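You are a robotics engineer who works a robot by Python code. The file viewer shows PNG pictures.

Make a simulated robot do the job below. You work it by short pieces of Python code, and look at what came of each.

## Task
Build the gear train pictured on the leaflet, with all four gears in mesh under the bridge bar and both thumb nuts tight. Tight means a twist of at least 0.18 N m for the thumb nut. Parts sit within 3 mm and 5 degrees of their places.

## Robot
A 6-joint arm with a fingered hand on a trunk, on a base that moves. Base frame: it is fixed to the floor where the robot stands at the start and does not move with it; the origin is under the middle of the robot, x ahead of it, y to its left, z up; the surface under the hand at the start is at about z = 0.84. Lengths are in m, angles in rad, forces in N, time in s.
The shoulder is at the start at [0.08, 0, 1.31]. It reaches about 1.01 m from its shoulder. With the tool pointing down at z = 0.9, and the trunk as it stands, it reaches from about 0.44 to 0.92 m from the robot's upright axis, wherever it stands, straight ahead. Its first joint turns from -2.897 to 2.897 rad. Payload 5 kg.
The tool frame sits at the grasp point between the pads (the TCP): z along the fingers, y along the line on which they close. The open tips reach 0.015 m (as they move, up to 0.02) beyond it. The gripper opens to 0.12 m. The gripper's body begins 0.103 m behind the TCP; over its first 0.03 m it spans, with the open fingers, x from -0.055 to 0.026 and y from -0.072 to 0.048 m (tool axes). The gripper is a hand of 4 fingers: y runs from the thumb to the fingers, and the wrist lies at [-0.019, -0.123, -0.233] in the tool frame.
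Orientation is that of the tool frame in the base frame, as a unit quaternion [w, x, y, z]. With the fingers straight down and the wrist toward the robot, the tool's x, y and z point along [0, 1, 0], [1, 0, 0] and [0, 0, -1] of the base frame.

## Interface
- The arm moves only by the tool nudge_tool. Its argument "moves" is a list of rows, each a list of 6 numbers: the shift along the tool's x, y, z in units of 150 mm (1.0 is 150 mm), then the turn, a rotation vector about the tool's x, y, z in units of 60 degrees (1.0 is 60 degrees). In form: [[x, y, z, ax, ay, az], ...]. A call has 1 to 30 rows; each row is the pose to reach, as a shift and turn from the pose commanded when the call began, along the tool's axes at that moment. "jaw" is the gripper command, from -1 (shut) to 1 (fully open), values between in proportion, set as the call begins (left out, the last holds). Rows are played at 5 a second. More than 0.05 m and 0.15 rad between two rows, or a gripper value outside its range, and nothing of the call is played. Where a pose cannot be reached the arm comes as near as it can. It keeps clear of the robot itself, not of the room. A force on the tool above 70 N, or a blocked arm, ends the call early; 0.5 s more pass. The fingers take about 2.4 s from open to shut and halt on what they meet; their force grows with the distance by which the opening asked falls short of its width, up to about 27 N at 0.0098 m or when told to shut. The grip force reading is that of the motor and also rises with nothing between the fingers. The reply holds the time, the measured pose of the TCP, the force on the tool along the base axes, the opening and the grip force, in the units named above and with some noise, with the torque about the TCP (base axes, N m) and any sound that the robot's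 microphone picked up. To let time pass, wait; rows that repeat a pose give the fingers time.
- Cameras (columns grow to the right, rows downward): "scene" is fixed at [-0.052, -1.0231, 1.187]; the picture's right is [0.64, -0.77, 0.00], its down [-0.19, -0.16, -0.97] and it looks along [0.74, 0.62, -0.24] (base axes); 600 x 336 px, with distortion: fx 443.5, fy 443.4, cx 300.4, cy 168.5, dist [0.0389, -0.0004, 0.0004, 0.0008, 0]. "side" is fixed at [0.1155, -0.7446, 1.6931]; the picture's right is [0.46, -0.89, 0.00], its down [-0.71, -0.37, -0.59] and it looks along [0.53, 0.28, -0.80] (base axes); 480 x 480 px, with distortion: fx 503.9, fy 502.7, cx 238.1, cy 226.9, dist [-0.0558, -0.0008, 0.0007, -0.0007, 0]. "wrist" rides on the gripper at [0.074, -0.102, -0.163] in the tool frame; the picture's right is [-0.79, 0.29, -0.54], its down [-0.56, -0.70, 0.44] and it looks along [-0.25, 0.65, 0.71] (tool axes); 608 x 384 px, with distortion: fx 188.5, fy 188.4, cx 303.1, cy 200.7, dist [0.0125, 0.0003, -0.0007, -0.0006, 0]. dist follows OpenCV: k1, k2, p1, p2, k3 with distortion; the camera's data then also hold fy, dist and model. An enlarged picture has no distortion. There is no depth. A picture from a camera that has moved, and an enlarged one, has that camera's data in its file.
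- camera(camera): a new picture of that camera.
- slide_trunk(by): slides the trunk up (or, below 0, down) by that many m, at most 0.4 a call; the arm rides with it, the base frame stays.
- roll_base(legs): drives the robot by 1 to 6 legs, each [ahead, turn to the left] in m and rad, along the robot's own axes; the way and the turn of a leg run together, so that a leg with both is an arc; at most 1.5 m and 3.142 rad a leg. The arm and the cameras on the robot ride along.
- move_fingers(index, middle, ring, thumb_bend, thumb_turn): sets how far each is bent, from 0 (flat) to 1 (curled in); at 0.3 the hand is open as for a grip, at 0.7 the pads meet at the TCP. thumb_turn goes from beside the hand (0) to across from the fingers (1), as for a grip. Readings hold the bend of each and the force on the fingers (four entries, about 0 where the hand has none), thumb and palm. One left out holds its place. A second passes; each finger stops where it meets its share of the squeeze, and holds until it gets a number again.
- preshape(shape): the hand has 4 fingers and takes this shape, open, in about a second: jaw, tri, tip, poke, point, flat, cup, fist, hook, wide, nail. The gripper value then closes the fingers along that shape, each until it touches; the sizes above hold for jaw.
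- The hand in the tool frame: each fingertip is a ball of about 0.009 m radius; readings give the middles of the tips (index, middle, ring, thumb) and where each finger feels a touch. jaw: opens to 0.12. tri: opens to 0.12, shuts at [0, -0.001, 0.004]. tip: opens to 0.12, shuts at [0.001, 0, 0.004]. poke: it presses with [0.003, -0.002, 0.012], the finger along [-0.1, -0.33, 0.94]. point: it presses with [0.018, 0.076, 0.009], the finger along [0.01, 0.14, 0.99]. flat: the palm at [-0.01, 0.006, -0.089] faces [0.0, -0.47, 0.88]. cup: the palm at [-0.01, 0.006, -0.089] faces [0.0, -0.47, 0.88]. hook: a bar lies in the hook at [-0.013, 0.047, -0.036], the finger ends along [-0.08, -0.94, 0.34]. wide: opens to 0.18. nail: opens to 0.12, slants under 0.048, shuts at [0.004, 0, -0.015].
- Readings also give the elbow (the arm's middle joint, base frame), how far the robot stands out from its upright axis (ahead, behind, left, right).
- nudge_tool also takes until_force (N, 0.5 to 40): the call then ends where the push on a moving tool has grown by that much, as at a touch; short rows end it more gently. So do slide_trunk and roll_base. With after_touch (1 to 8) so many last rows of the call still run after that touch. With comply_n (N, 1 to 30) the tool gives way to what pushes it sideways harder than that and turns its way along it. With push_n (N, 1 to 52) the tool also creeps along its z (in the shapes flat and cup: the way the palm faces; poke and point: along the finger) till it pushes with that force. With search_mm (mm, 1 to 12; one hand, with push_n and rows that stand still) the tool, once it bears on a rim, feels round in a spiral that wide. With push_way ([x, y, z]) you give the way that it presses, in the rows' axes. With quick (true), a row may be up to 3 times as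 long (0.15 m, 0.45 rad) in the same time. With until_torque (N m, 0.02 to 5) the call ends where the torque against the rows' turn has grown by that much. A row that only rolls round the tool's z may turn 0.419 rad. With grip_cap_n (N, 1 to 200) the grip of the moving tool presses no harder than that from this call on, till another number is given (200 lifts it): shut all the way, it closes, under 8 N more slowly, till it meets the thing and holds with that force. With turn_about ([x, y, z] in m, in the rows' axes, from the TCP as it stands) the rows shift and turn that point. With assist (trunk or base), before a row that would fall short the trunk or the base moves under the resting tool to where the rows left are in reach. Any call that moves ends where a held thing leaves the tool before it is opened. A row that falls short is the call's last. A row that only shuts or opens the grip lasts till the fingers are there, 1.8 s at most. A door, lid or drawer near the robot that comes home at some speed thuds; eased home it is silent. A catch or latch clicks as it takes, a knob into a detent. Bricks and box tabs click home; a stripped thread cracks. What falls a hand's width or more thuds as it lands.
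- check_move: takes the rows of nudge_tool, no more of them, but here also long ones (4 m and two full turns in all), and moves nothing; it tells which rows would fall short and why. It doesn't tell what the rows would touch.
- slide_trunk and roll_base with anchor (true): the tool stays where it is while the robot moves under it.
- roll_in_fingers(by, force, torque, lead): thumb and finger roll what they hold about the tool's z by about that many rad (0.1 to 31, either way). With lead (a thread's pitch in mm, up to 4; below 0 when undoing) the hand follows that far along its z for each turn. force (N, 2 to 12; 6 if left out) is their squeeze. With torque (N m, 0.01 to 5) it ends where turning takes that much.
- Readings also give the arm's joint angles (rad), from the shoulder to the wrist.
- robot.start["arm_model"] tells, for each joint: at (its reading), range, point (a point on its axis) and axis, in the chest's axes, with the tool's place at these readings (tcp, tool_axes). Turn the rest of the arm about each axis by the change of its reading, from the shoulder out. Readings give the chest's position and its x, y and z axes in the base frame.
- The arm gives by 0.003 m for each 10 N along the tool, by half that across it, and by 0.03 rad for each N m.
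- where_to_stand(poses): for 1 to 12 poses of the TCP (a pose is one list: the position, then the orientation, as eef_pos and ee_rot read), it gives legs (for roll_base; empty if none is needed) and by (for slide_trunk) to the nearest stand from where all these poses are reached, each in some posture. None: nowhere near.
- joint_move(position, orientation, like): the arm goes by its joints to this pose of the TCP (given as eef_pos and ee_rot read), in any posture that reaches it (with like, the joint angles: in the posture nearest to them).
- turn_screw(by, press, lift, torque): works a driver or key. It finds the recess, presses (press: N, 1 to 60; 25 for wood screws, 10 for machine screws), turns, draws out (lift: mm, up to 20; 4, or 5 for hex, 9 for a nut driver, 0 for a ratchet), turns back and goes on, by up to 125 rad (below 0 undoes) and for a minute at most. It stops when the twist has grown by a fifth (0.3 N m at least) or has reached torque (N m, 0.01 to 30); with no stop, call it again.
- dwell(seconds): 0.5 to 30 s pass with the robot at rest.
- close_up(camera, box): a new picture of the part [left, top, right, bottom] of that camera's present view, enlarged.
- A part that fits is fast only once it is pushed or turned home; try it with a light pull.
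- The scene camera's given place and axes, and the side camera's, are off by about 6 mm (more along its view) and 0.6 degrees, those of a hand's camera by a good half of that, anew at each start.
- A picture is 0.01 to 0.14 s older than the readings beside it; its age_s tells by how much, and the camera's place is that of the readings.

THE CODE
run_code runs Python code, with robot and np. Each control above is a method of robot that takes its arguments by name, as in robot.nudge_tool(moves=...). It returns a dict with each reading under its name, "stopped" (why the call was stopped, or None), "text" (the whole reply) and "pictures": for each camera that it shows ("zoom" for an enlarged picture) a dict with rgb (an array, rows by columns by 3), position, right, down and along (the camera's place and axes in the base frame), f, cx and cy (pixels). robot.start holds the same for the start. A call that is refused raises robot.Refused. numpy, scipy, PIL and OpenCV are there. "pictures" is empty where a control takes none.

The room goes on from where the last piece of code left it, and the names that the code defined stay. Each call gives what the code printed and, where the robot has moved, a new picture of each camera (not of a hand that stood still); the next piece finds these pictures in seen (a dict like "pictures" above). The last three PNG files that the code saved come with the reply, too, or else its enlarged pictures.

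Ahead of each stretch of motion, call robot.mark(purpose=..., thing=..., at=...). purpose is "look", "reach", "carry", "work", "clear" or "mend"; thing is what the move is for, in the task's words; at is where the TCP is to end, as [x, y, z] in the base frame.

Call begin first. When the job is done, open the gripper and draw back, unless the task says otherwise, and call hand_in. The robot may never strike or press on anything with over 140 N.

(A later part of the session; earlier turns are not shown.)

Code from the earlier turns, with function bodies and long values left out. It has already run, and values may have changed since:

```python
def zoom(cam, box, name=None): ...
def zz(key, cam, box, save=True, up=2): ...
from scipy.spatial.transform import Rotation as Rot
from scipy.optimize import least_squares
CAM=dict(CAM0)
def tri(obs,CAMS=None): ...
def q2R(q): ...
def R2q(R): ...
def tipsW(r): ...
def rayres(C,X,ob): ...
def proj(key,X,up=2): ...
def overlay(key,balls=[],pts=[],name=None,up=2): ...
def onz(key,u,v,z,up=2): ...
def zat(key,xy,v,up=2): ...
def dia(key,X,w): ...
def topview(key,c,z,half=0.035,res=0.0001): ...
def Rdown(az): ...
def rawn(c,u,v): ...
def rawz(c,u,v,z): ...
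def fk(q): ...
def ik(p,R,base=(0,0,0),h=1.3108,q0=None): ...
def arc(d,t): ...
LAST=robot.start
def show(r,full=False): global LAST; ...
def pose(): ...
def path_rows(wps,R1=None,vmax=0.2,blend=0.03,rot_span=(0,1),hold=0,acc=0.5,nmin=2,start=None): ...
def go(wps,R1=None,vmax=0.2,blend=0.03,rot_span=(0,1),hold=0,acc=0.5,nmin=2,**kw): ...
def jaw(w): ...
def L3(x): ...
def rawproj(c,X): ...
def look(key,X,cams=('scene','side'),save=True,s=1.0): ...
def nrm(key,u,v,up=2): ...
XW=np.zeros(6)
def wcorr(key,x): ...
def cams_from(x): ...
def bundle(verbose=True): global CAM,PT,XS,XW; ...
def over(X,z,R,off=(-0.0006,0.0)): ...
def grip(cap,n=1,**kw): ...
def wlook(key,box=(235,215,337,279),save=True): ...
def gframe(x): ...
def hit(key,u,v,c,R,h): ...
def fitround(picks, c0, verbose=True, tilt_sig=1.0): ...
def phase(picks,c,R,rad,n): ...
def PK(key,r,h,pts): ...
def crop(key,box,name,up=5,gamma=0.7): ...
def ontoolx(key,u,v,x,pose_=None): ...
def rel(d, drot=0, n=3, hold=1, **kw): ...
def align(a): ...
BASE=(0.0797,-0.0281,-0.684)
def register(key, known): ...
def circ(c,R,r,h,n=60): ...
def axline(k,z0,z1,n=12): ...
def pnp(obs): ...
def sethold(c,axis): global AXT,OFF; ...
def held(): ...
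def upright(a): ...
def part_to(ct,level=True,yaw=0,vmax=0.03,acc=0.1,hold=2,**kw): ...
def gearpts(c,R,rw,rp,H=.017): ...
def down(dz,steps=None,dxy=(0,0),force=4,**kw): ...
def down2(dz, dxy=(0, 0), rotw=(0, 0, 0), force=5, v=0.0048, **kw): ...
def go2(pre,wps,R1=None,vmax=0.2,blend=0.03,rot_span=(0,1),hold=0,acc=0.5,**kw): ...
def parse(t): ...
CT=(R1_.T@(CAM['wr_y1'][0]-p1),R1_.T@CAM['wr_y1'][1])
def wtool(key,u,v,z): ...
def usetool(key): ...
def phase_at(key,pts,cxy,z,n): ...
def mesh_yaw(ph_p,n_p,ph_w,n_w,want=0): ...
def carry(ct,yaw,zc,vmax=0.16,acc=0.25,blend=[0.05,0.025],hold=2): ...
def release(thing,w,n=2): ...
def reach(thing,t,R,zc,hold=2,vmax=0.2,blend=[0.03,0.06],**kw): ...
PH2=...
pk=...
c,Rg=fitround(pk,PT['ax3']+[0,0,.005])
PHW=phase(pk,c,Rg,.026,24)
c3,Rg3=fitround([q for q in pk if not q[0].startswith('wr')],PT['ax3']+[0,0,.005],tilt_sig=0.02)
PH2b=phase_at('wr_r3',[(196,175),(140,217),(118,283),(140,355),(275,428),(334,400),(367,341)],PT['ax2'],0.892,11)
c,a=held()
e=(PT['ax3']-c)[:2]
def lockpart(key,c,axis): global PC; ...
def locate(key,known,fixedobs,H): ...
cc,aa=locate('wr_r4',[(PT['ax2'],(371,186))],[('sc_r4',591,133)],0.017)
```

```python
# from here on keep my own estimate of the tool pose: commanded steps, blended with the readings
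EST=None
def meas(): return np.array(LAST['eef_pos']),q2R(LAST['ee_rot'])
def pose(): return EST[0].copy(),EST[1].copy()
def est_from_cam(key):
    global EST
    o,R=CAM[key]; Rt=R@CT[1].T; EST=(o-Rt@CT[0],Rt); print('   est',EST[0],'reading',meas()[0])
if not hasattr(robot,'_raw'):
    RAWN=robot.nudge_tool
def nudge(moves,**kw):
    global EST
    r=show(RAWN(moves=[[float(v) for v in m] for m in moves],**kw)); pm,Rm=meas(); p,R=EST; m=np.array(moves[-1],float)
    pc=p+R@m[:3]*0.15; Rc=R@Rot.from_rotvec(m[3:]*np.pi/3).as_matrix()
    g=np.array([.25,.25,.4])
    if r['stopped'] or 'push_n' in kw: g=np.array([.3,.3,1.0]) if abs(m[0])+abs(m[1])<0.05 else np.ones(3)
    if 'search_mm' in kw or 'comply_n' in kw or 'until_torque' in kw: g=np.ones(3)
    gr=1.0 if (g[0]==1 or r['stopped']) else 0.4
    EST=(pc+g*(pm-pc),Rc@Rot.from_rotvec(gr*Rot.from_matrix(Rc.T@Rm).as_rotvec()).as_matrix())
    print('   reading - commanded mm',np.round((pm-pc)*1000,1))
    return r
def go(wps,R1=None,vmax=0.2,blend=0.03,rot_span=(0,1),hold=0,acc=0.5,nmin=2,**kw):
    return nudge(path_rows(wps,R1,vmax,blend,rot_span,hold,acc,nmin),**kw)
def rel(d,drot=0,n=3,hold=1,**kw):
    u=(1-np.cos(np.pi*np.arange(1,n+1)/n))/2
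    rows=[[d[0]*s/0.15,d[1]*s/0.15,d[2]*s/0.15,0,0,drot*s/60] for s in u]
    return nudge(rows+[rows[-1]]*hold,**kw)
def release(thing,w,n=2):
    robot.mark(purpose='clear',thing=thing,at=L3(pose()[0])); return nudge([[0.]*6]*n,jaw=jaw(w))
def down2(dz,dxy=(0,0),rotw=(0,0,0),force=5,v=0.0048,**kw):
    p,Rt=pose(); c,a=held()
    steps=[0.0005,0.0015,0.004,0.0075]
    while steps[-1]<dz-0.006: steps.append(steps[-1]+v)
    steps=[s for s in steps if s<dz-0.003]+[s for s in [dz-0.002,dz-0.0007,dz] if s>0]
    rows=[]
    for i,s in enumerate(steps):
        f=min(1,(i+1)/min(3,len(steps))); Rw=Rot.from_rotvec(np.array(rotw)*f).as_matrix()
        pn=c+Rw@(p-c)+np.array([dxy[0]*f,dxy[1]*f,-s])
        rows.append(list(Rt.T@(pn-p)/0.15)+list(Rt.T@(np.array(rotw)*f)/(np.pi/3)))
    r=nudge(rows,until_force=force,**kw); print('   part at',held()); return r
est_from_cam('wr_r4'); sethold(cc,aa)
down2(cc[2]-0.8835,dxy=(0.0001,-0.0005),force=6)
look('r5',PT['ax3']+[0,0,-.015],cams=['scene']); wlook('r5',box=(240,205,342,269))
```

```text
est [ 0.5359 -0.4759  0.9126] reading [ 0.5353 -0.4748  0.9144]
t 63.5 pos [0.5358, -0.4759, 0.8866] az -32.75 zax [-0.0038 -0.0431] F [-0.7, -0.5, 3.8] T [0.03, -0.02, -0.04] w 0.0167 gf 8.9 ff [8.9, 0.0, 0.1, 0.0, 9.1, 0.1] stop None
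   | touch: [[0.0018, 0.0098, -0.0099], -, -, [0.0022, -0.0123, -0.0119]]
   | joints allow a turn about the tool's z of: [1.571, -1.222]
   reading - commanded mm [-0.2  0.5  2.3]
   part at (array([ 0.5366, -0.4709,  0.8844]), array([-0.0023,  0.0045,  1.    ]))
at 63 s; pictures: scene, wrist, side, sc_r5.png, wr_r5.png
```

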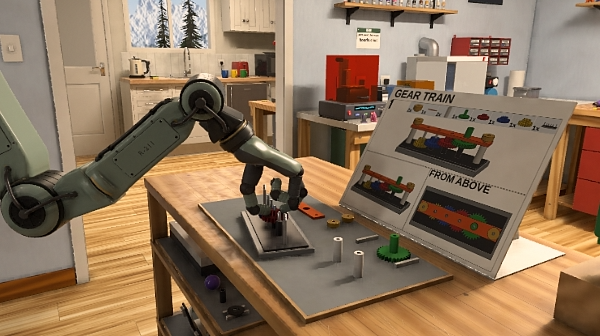

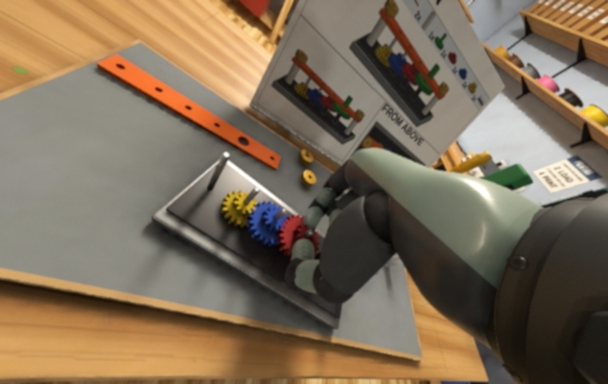

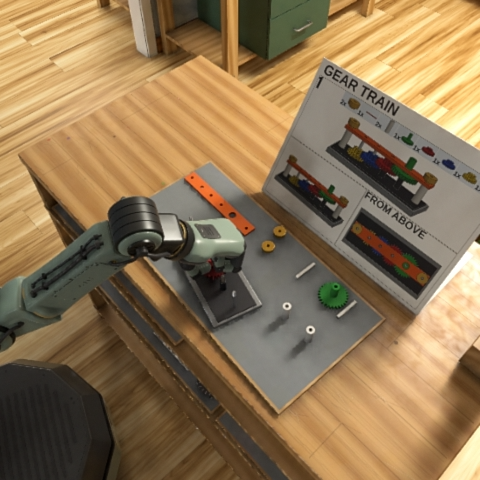

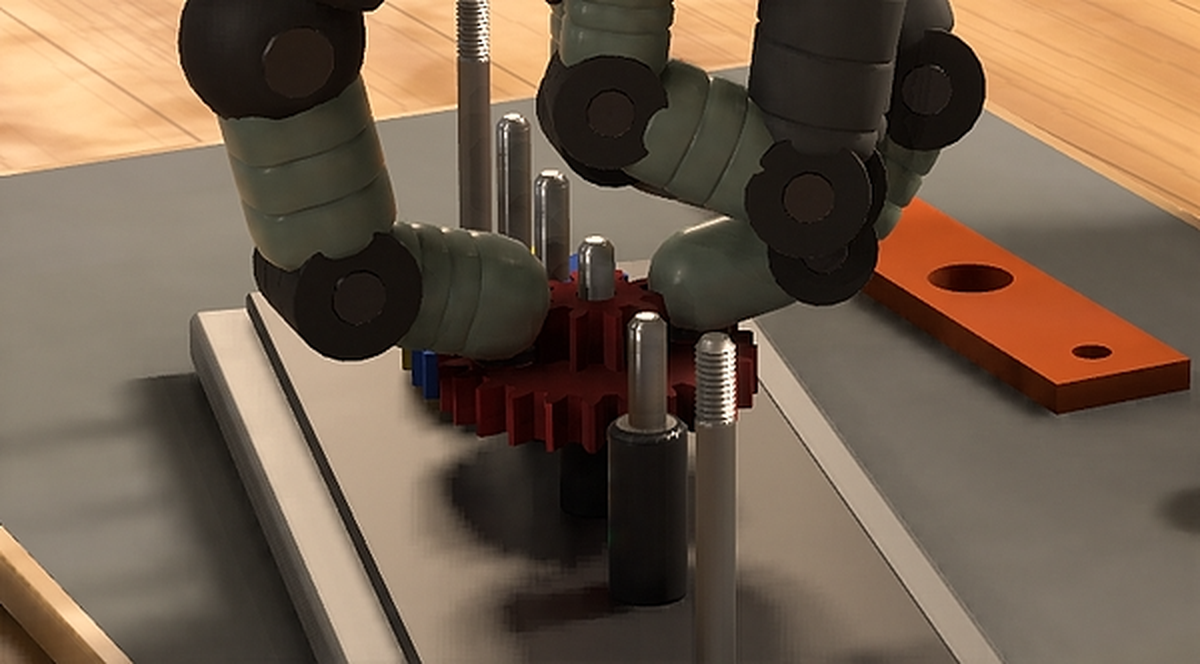

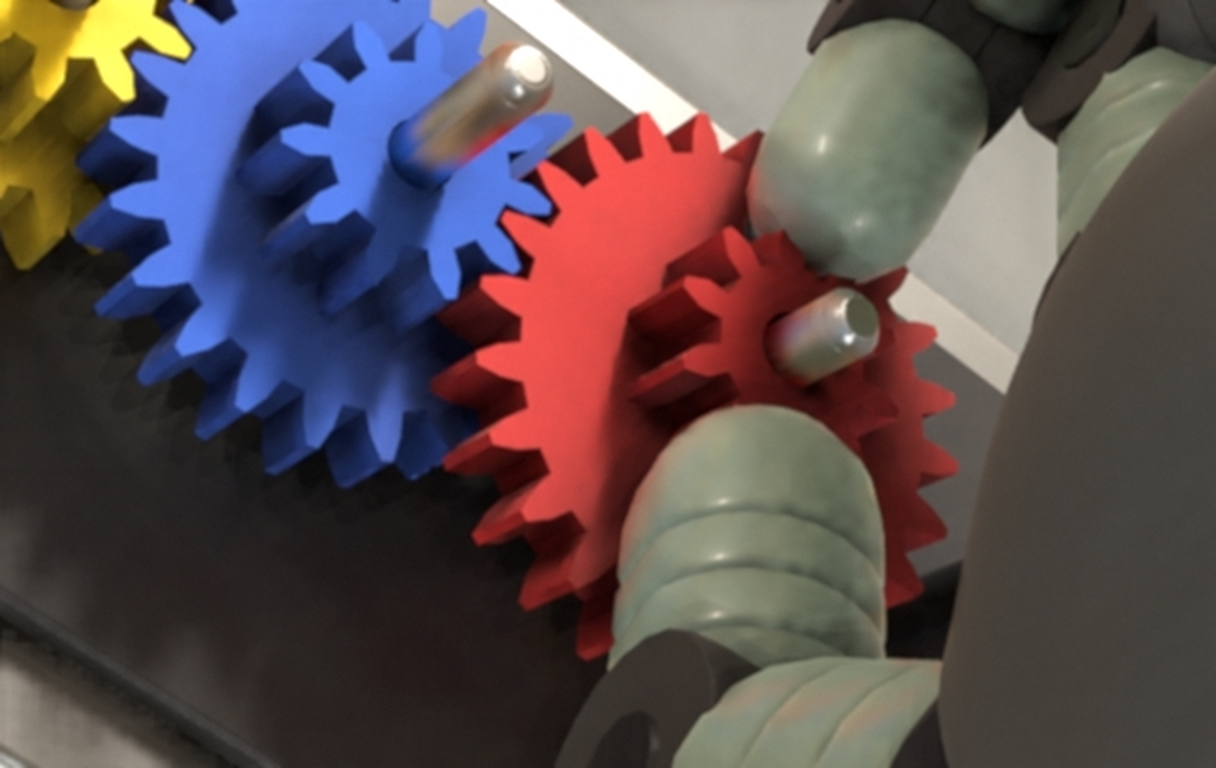

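```python
R=Rdown(-45); t=over(PT['green'],0.8655,R,(0.0033,0.0))
print(ik(t,R,BASE)[:2])
release('red gear',0.030)
reach('green gear',t,R,0.95)
p,Rt=pose(); e=Rt.T@(PT['green']-p); print(LAST['fingertips'],e)
look('g1',PT['green']+[0,0,-.01],cams=['scene']); wlook('g1',box=(245,195,347,259)); look('g1b',PT['ax3']+[0,0,-.02],cams=['scene'])
```

```text
(array([ 0.2991,  0.7698,  0.    ,  1.0696,  0.127 , -1.2059, -0.2042]), np.float64(1.1860763677938575e-14))
t 65.2 pos [0.5359, -0.477, 0.8848] az -32.49 zax [-0.0029 -0.0404] F [0.8, -1.3, 2.0] T [0.02, -0.03, -0.01] w 0.0317 gf 5.1 ff [3.0, 0.0, 0.0, 0.0, 1.6, 0.0] stop None
   | mean force: [-0.12, -0.18, 2.73]
   | touch: [[0.0084, 0.0178, -0.0074], -, -, [0.0057, -0.0156, -0.0127]]
   | joints allow a turn about the tool's z of: [1.571, -1.222]
   reading - commanded mm [-0.1 -0.7 -0.4]
t 68.4 pos [0.6016, -0.6923, 0.8639] az -45.08 zax [-0.0029 -0.0034] F [0.1, -0.1, -0.2] T [0.0, 0.0, 0.04] w 0.031 gf 0.1 ff [0.1, 0.0, 0.0, 0.0, 0.0, 0.0] stop None
   | mean force: [0.1, -0.25, 0.19]
   | joints allow a turn about the tool's z of: [1.396, -0.698]
   reading - commanded mm [-0.7 -0.4 -1.6]
[[0.0024, 0.0238, -0.0149], [-0.012, -0.0047, -0.0561], [-0.0329, -0.0069, -0.0648], [0.0022, -0.0246, -0.0168]] [ 0.0035  0.0001 -0.0221]
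at 68 s; pictures: scene, wrist, side, sc_g1.png, wr_g1.png, sc_g1b.png
```

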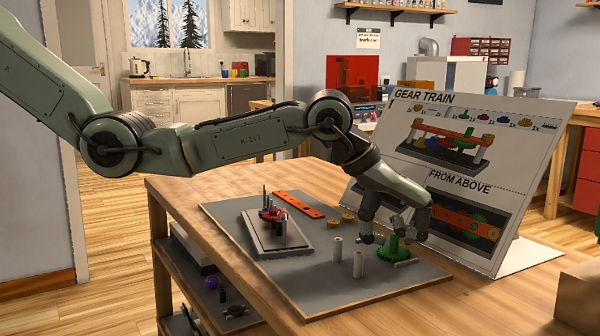

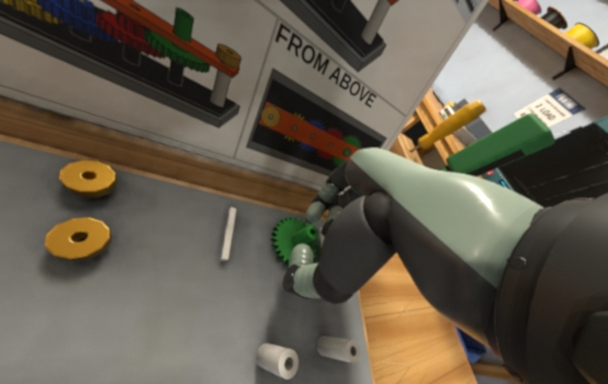

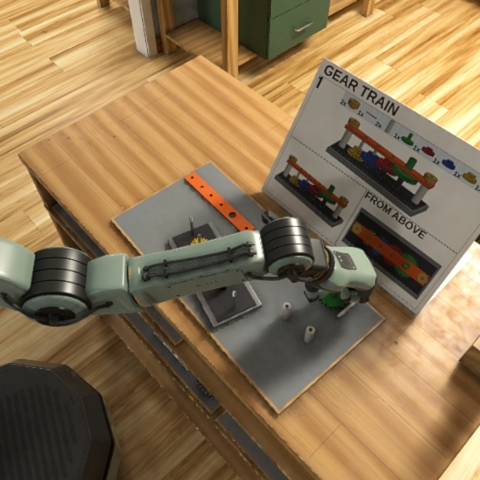

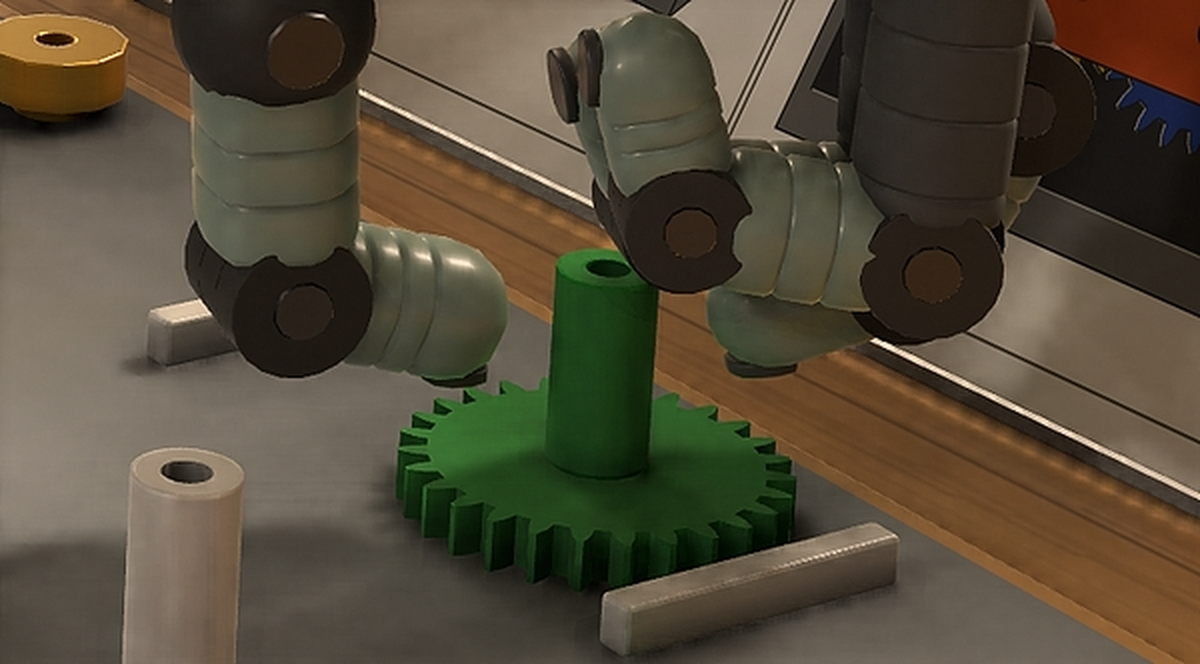

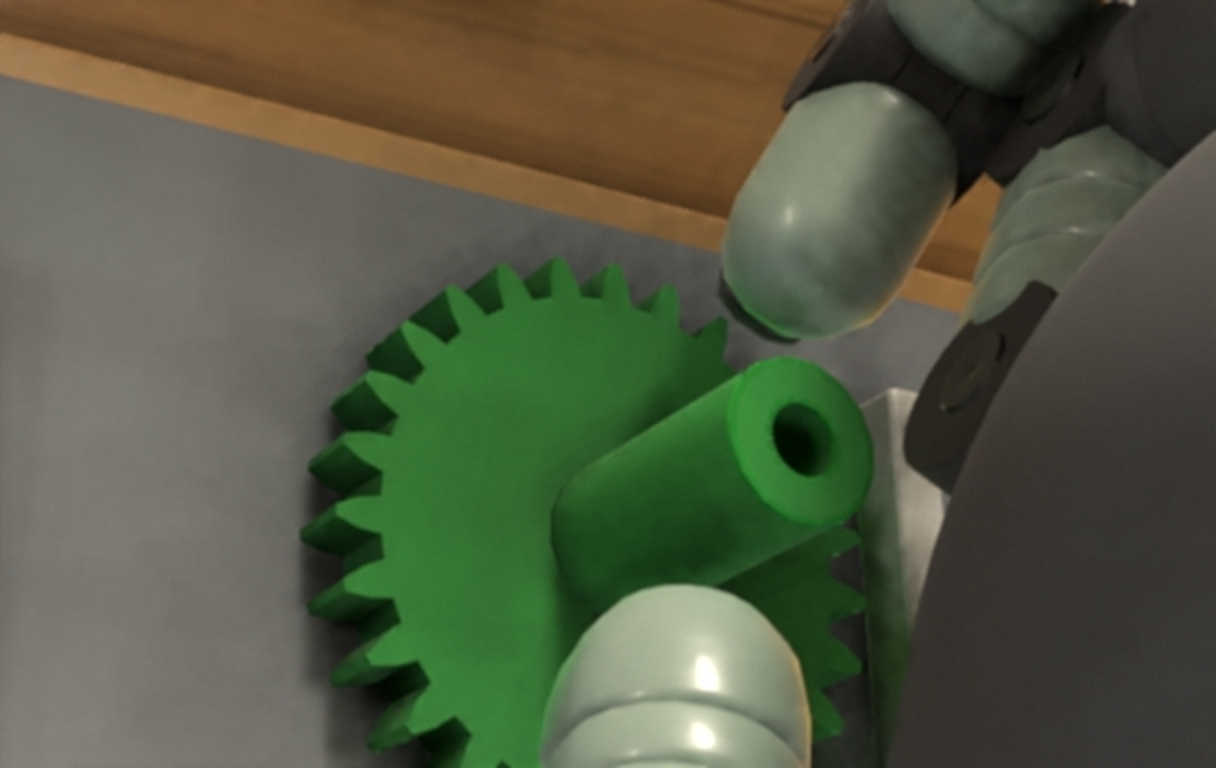

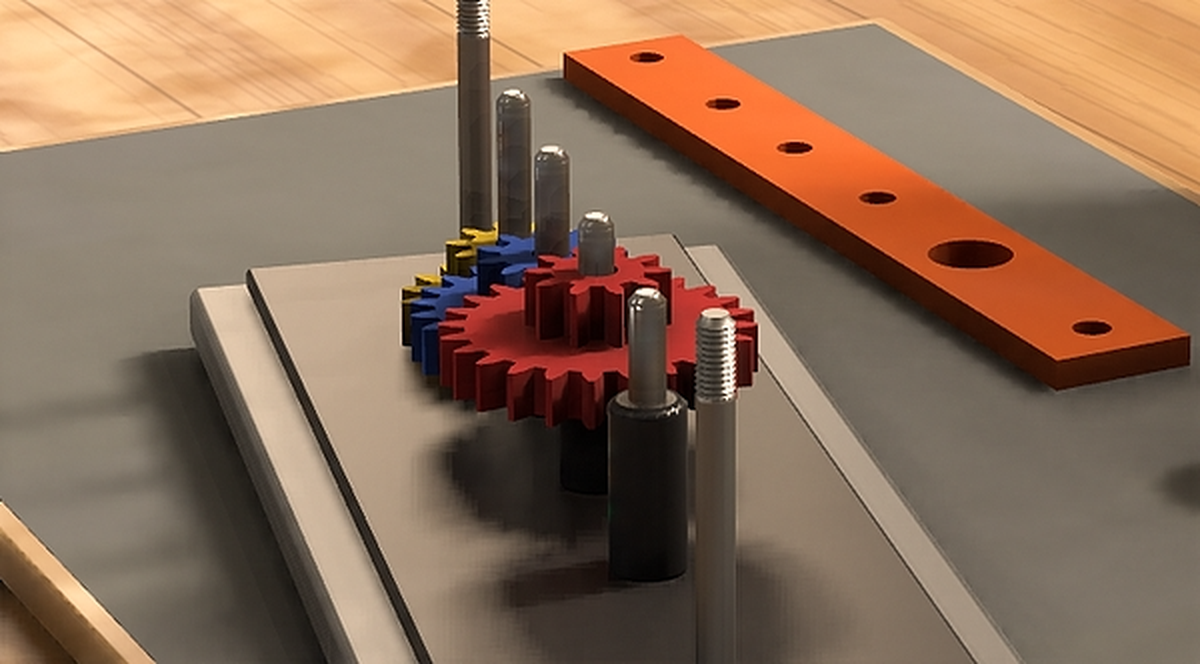

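```python
e=wtool('wr_g1',803,440,-0.0221); print(e)
if abs(e[0]-0.0028)<0.0013:
    nudge([[0]*6]*5,jaw=-1,grip_cap_n=10)
    robot.mark(purpose='carry',thing='green gear',at=L3([0.514,-0.504,0.909]))
    if min(LAST['finger forces'][0],LAST['finger forces'][4])>4:
        rel([0,0,-0.02],n=4,hold=0)
print(LAST['fingertips'])
look('g2',PT['green']+[0,0,.0],cams=['scene']); wlook('g2',box=(245,195,347,259+0)); wlook('g2b',box=(245,215,347,279))
```

```text
[ 0.0012  0.0002 -0.0221]
[[0.0024, 0.0238, -0.0149], [-0.012, -0.0047, -0.0561], [-0.0329, -0.0069, -0.0648], [0.0022, -0.0246, -0.0168]]
at 68 s; pictures: sc_g2.png, wr_g2.png, wr_g2b.png
```

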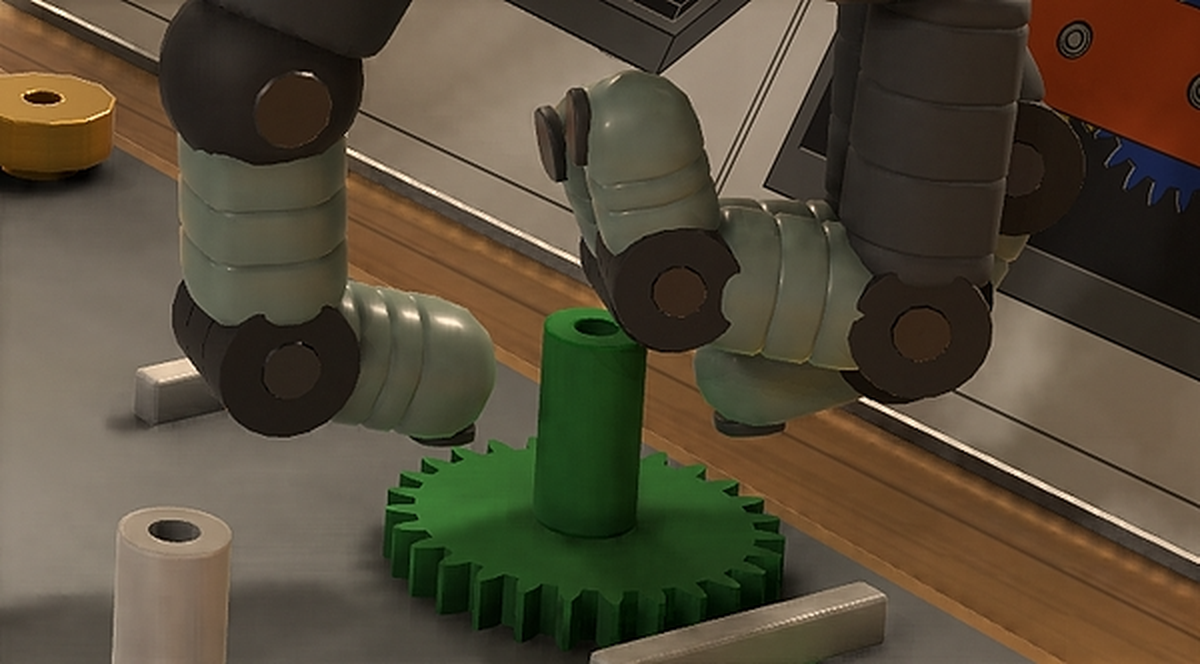

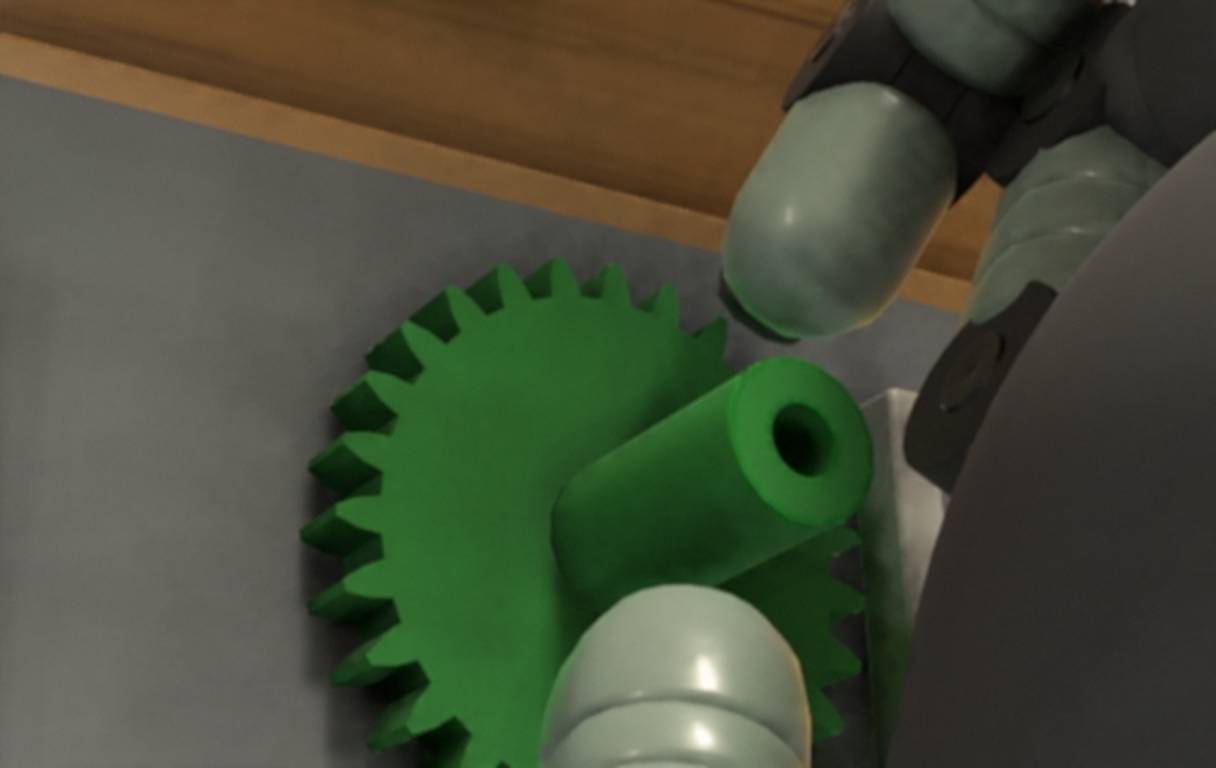

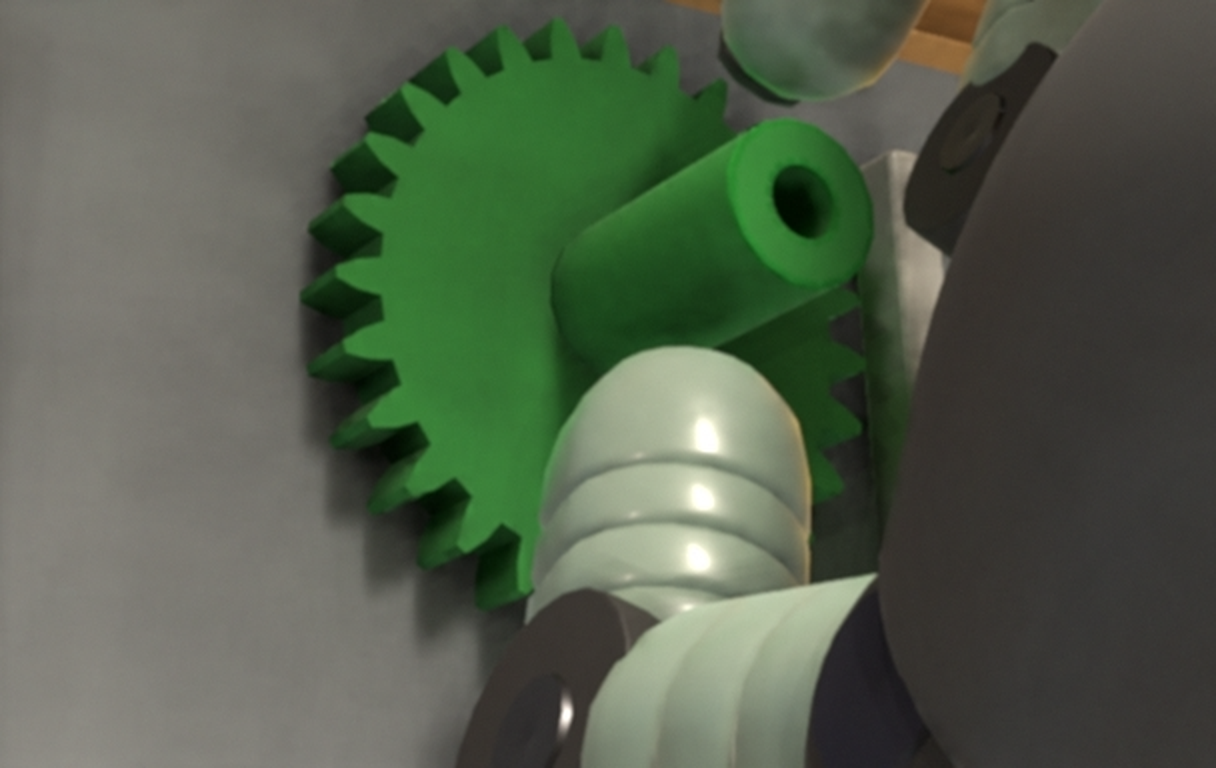

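```python
print(wtool('wr_g1',800,262,-0.0149),wtool('wr_g1',682,712,-0.0168))
rel([-0.0008,0,0],n=2,hold=4,jaw=-1,grip_cap_n=10)
robot.mark(purpose='carry',thing='green gear',at=L3([0.514,-0.504,0.909]))
if min(LAST['finger forces'][0],LAST['finger forces'][4])>4:
    rel([0,0,-0.02],n=4,hold=0)
print(LAST['fingertips'])
look('g3',PT['green']+[0,0,.0],cams=['scene']); wlook('g3',box=(245,210,347,274))
```

```text
[ 0.0035  0.0221 -0.0149] [ 0.0014 -0.0244 -0.0168]
t 71.0 pos [0.6011, -0.6922, 0.8653] az -45.08 zax [-0.0029 -0.0034] F [0.3, 1.1, 0.6] T [-0.02, 0.02, 0.03] w 0.008 gf 9.7 ff [8.7, 0.0, 0.1, 0.1, 8.8, 0.0] stop None
   | mean force: [0.07, 0.38, 0.85]
   | touch: [[0.0037, 0.0038, -0.0127], -, -, [0.0022, -0.0097, -0.0162]]
   | joints allow a turn about the tool's z of: [1.396, -0.698]
   reading - commanded mm [-0.5  0.4  0.4]
t 72.3 pos [0.6006, -0.6916, 0.885] az -45.08 zax [-0.0029 -0.0034] F [0.0, 0.6, 0.4] T [-0.01, 0.0, 0.02] w 0.0079 gf 8.5 ff [6.7, 0.1, 0.1, 0.0, 6.5, 0.1] stop None
   | touch: [[0.0039, 0.0049, -0.0147], -, -, [0.0022, -0.0102, -0.016]]
   | joints allow a turn about the tool's z of: [1.396, -0.698]
   reading - commanded mm [-0.9  0.8 -0. ]
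[[0.0057, 0.0109, -0.0152], [-0.0112, -0.0027, -0.0699], [-0.0341, -0.0046, -0.0776], [0.0024, -0.0171, -0.0173]]
at 72 s; pictures: scene, wrist, side, sc_g3.png, wr_g3.png
```

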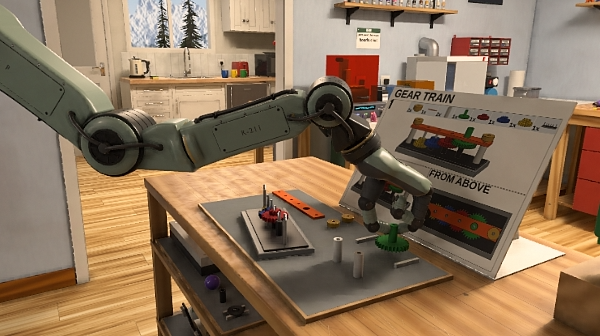

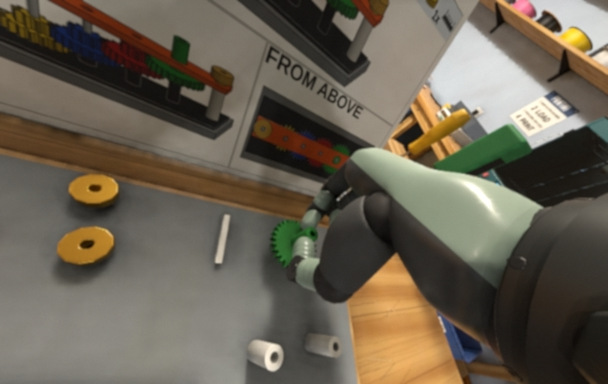

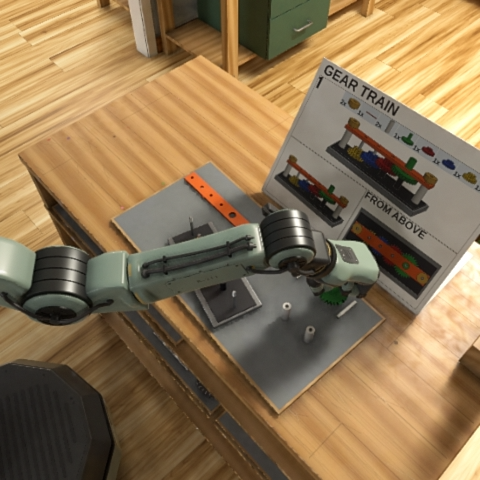

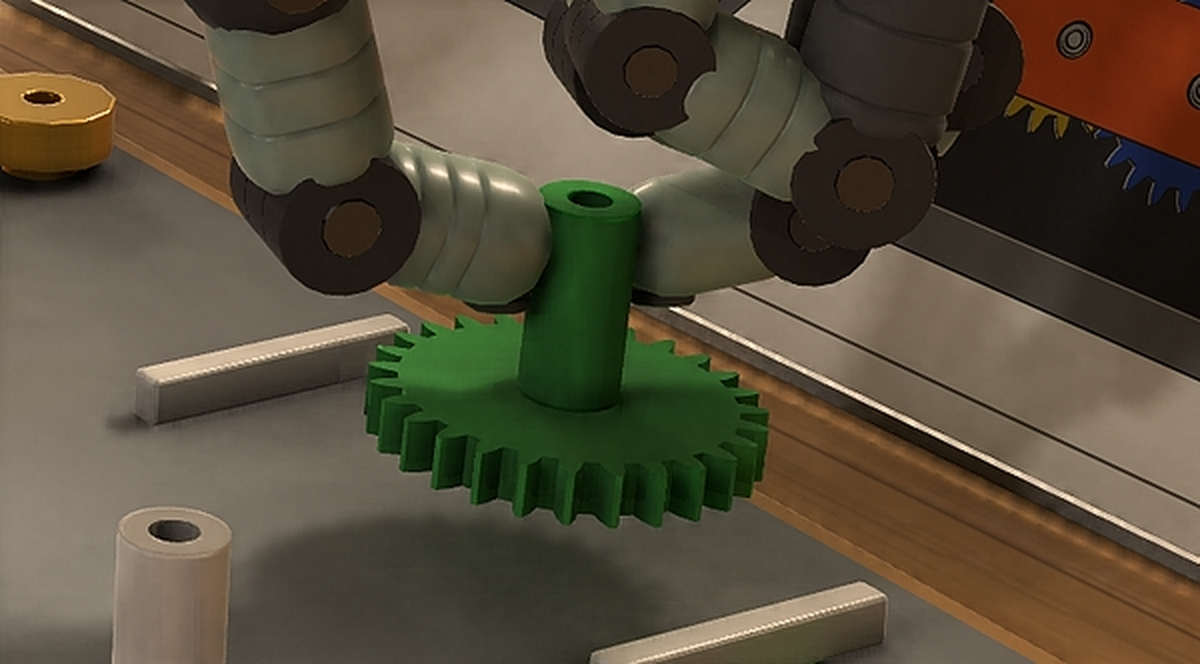

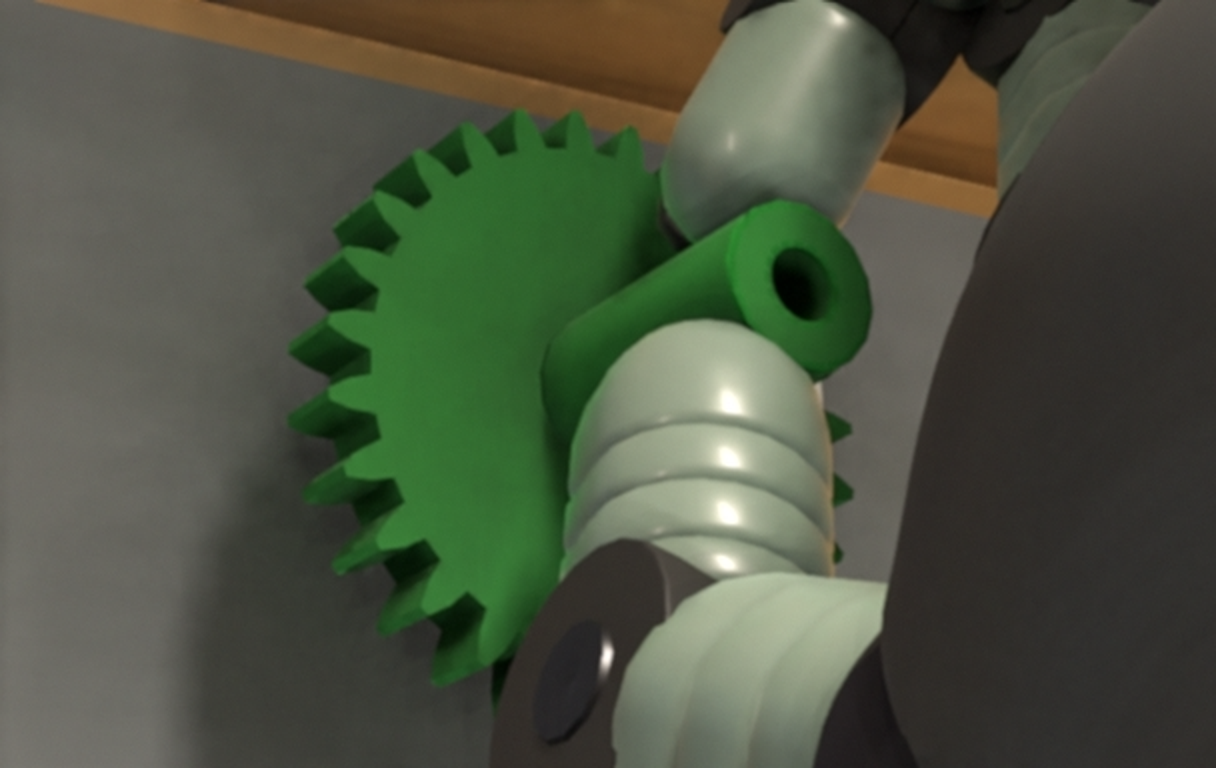

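```python
usetool('wr_g3')
pk=PK('wr_g3',0,.038,[(801,284)])+PK('sc_g3',0,.038,[(592,199)])\
 +PK('wr_g3',.029,.008,[(635,127),(578,112),(522,110),(468,123),(419,151),(378,193),(347,249),(329,317),(329,392),(347,469),(851,428),(853,493)])+PK('wr_g3',.029,0,[(373,187),(334,231),(304,286),(289,350),(288,422),(303,497),(335,571),(380,634),(434,683)])\
 +PK('sc_g3',.029,0,[(613,528),(566,525),(658,526),(519,517),(698,522),(475,505),(435,489),(728,512),(403,470),(751,497)])
c,Rg=fitround(pk,PT['green']+[0,0,-.02]); print([phase(pk,c,Rg,.029,n) for n in (26,27,28)])
sethold(c,Rg[:,2]); PHW=phase(pk,c,Rg,.029,27)[0]
crop('sc_g1b',(480,200,720,360),'c1.png',up=9,gamma=0.6)
```

```text
bottom centre [ 0.5992 -0.6883  0.8703] axis [ 0.0311 -0.0386  0.9988] tilt deg 2.84 rms 0.21
 in tool [ 0.0014 -0.0043  0.0147] [-0.0087  0.0495 -0.9987]
[(np.float64(6.114715654288081), np.float64(0.18526108154330626)), (np.float64(-4.299179448653556), np.float64(0.9694654785297554)), (np.float64(-2.1472058709446054), np.float64(0.14151028115061318))]
at 72 s; pictures: c1.png
```

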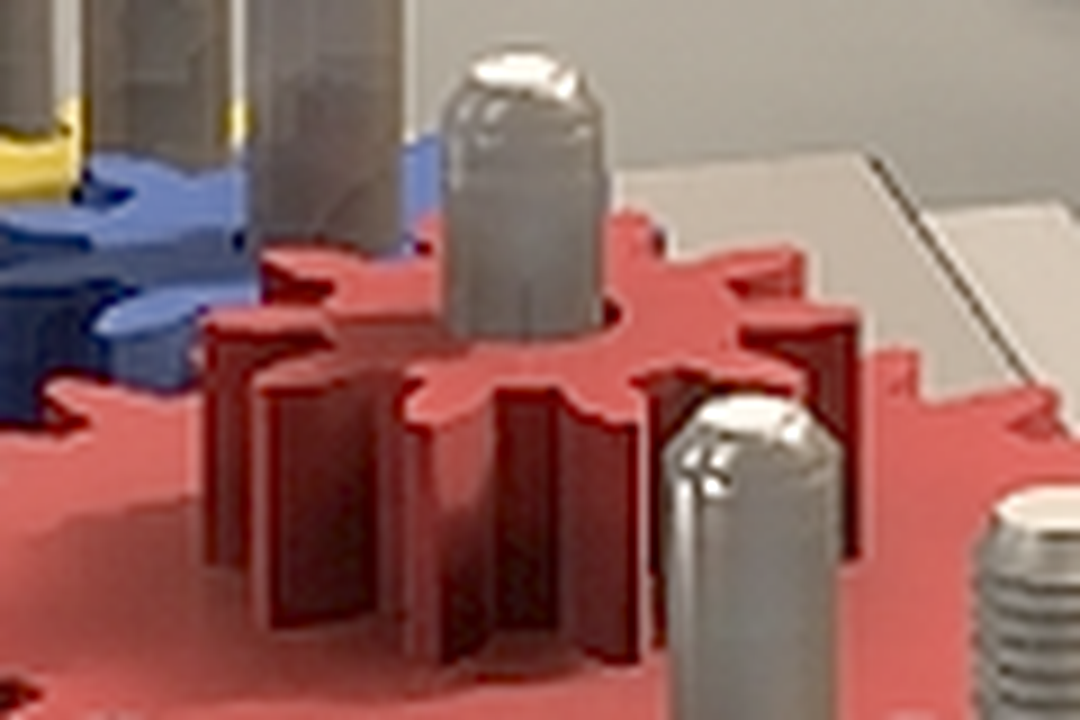

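```python
PH3=phase_at('sc_g1b',[(573.8,293.3),(620.4,293.3),(537.8,285.6),(525.6,271.6),(670.7,270),(657.3,255.6),(538.9,256.7)],PT['ax3'],0.9008,10); print(PH3)
yaw=mesh_yaw(PH3,10,PHW,27,want=10); print('yaw',yaw)
carry(PT['ax4']+[0,0,0.003],yaw,0.955,blend=[0.04,0.022])
look('g4',PT['ax4']+[0,0,.01]); wlook('g4',box=(240,210,342,274))
```

```text
r [ 9.2  9.5 10.4 11.6 12.2 13.4 13.1] ang [-160.2 -113.4  158.9  122.2  -37.8   -4.9   88.1]
-15.13999115514216
yaw 12.139370293473139
t 75.2 pos [0.5175, -0.5032, 0.9313] az -32.70 zax [ 0.0334 -0.0319] F [-0.7, -0.1, 0.4] T [0.02, -0.02, 0.0] w 0.008 gf 10.0 ff [8.4, 0.0, 0.0, 0.0, 8.4, 0.0] stop None
   | mean force: [0.08, 0.35, -0.61]
   | touch: [[0.0027, 0.0027, -0.0141], -, -, [0.0008, -0.0108, -0.0148]]
   | joints allow a turn about the tool's z of: [1.396, -1.047]
   reading - commanded mm [-0.2  1.2  2.7]
   part error mm [-0.08  0.32  1.09] axis [ 0.0014 -0.0009  1.    ]
at 75 s; pictures: scene, wrist, side, sc_g4.png, sd_g4.png, wr_g4.png
```

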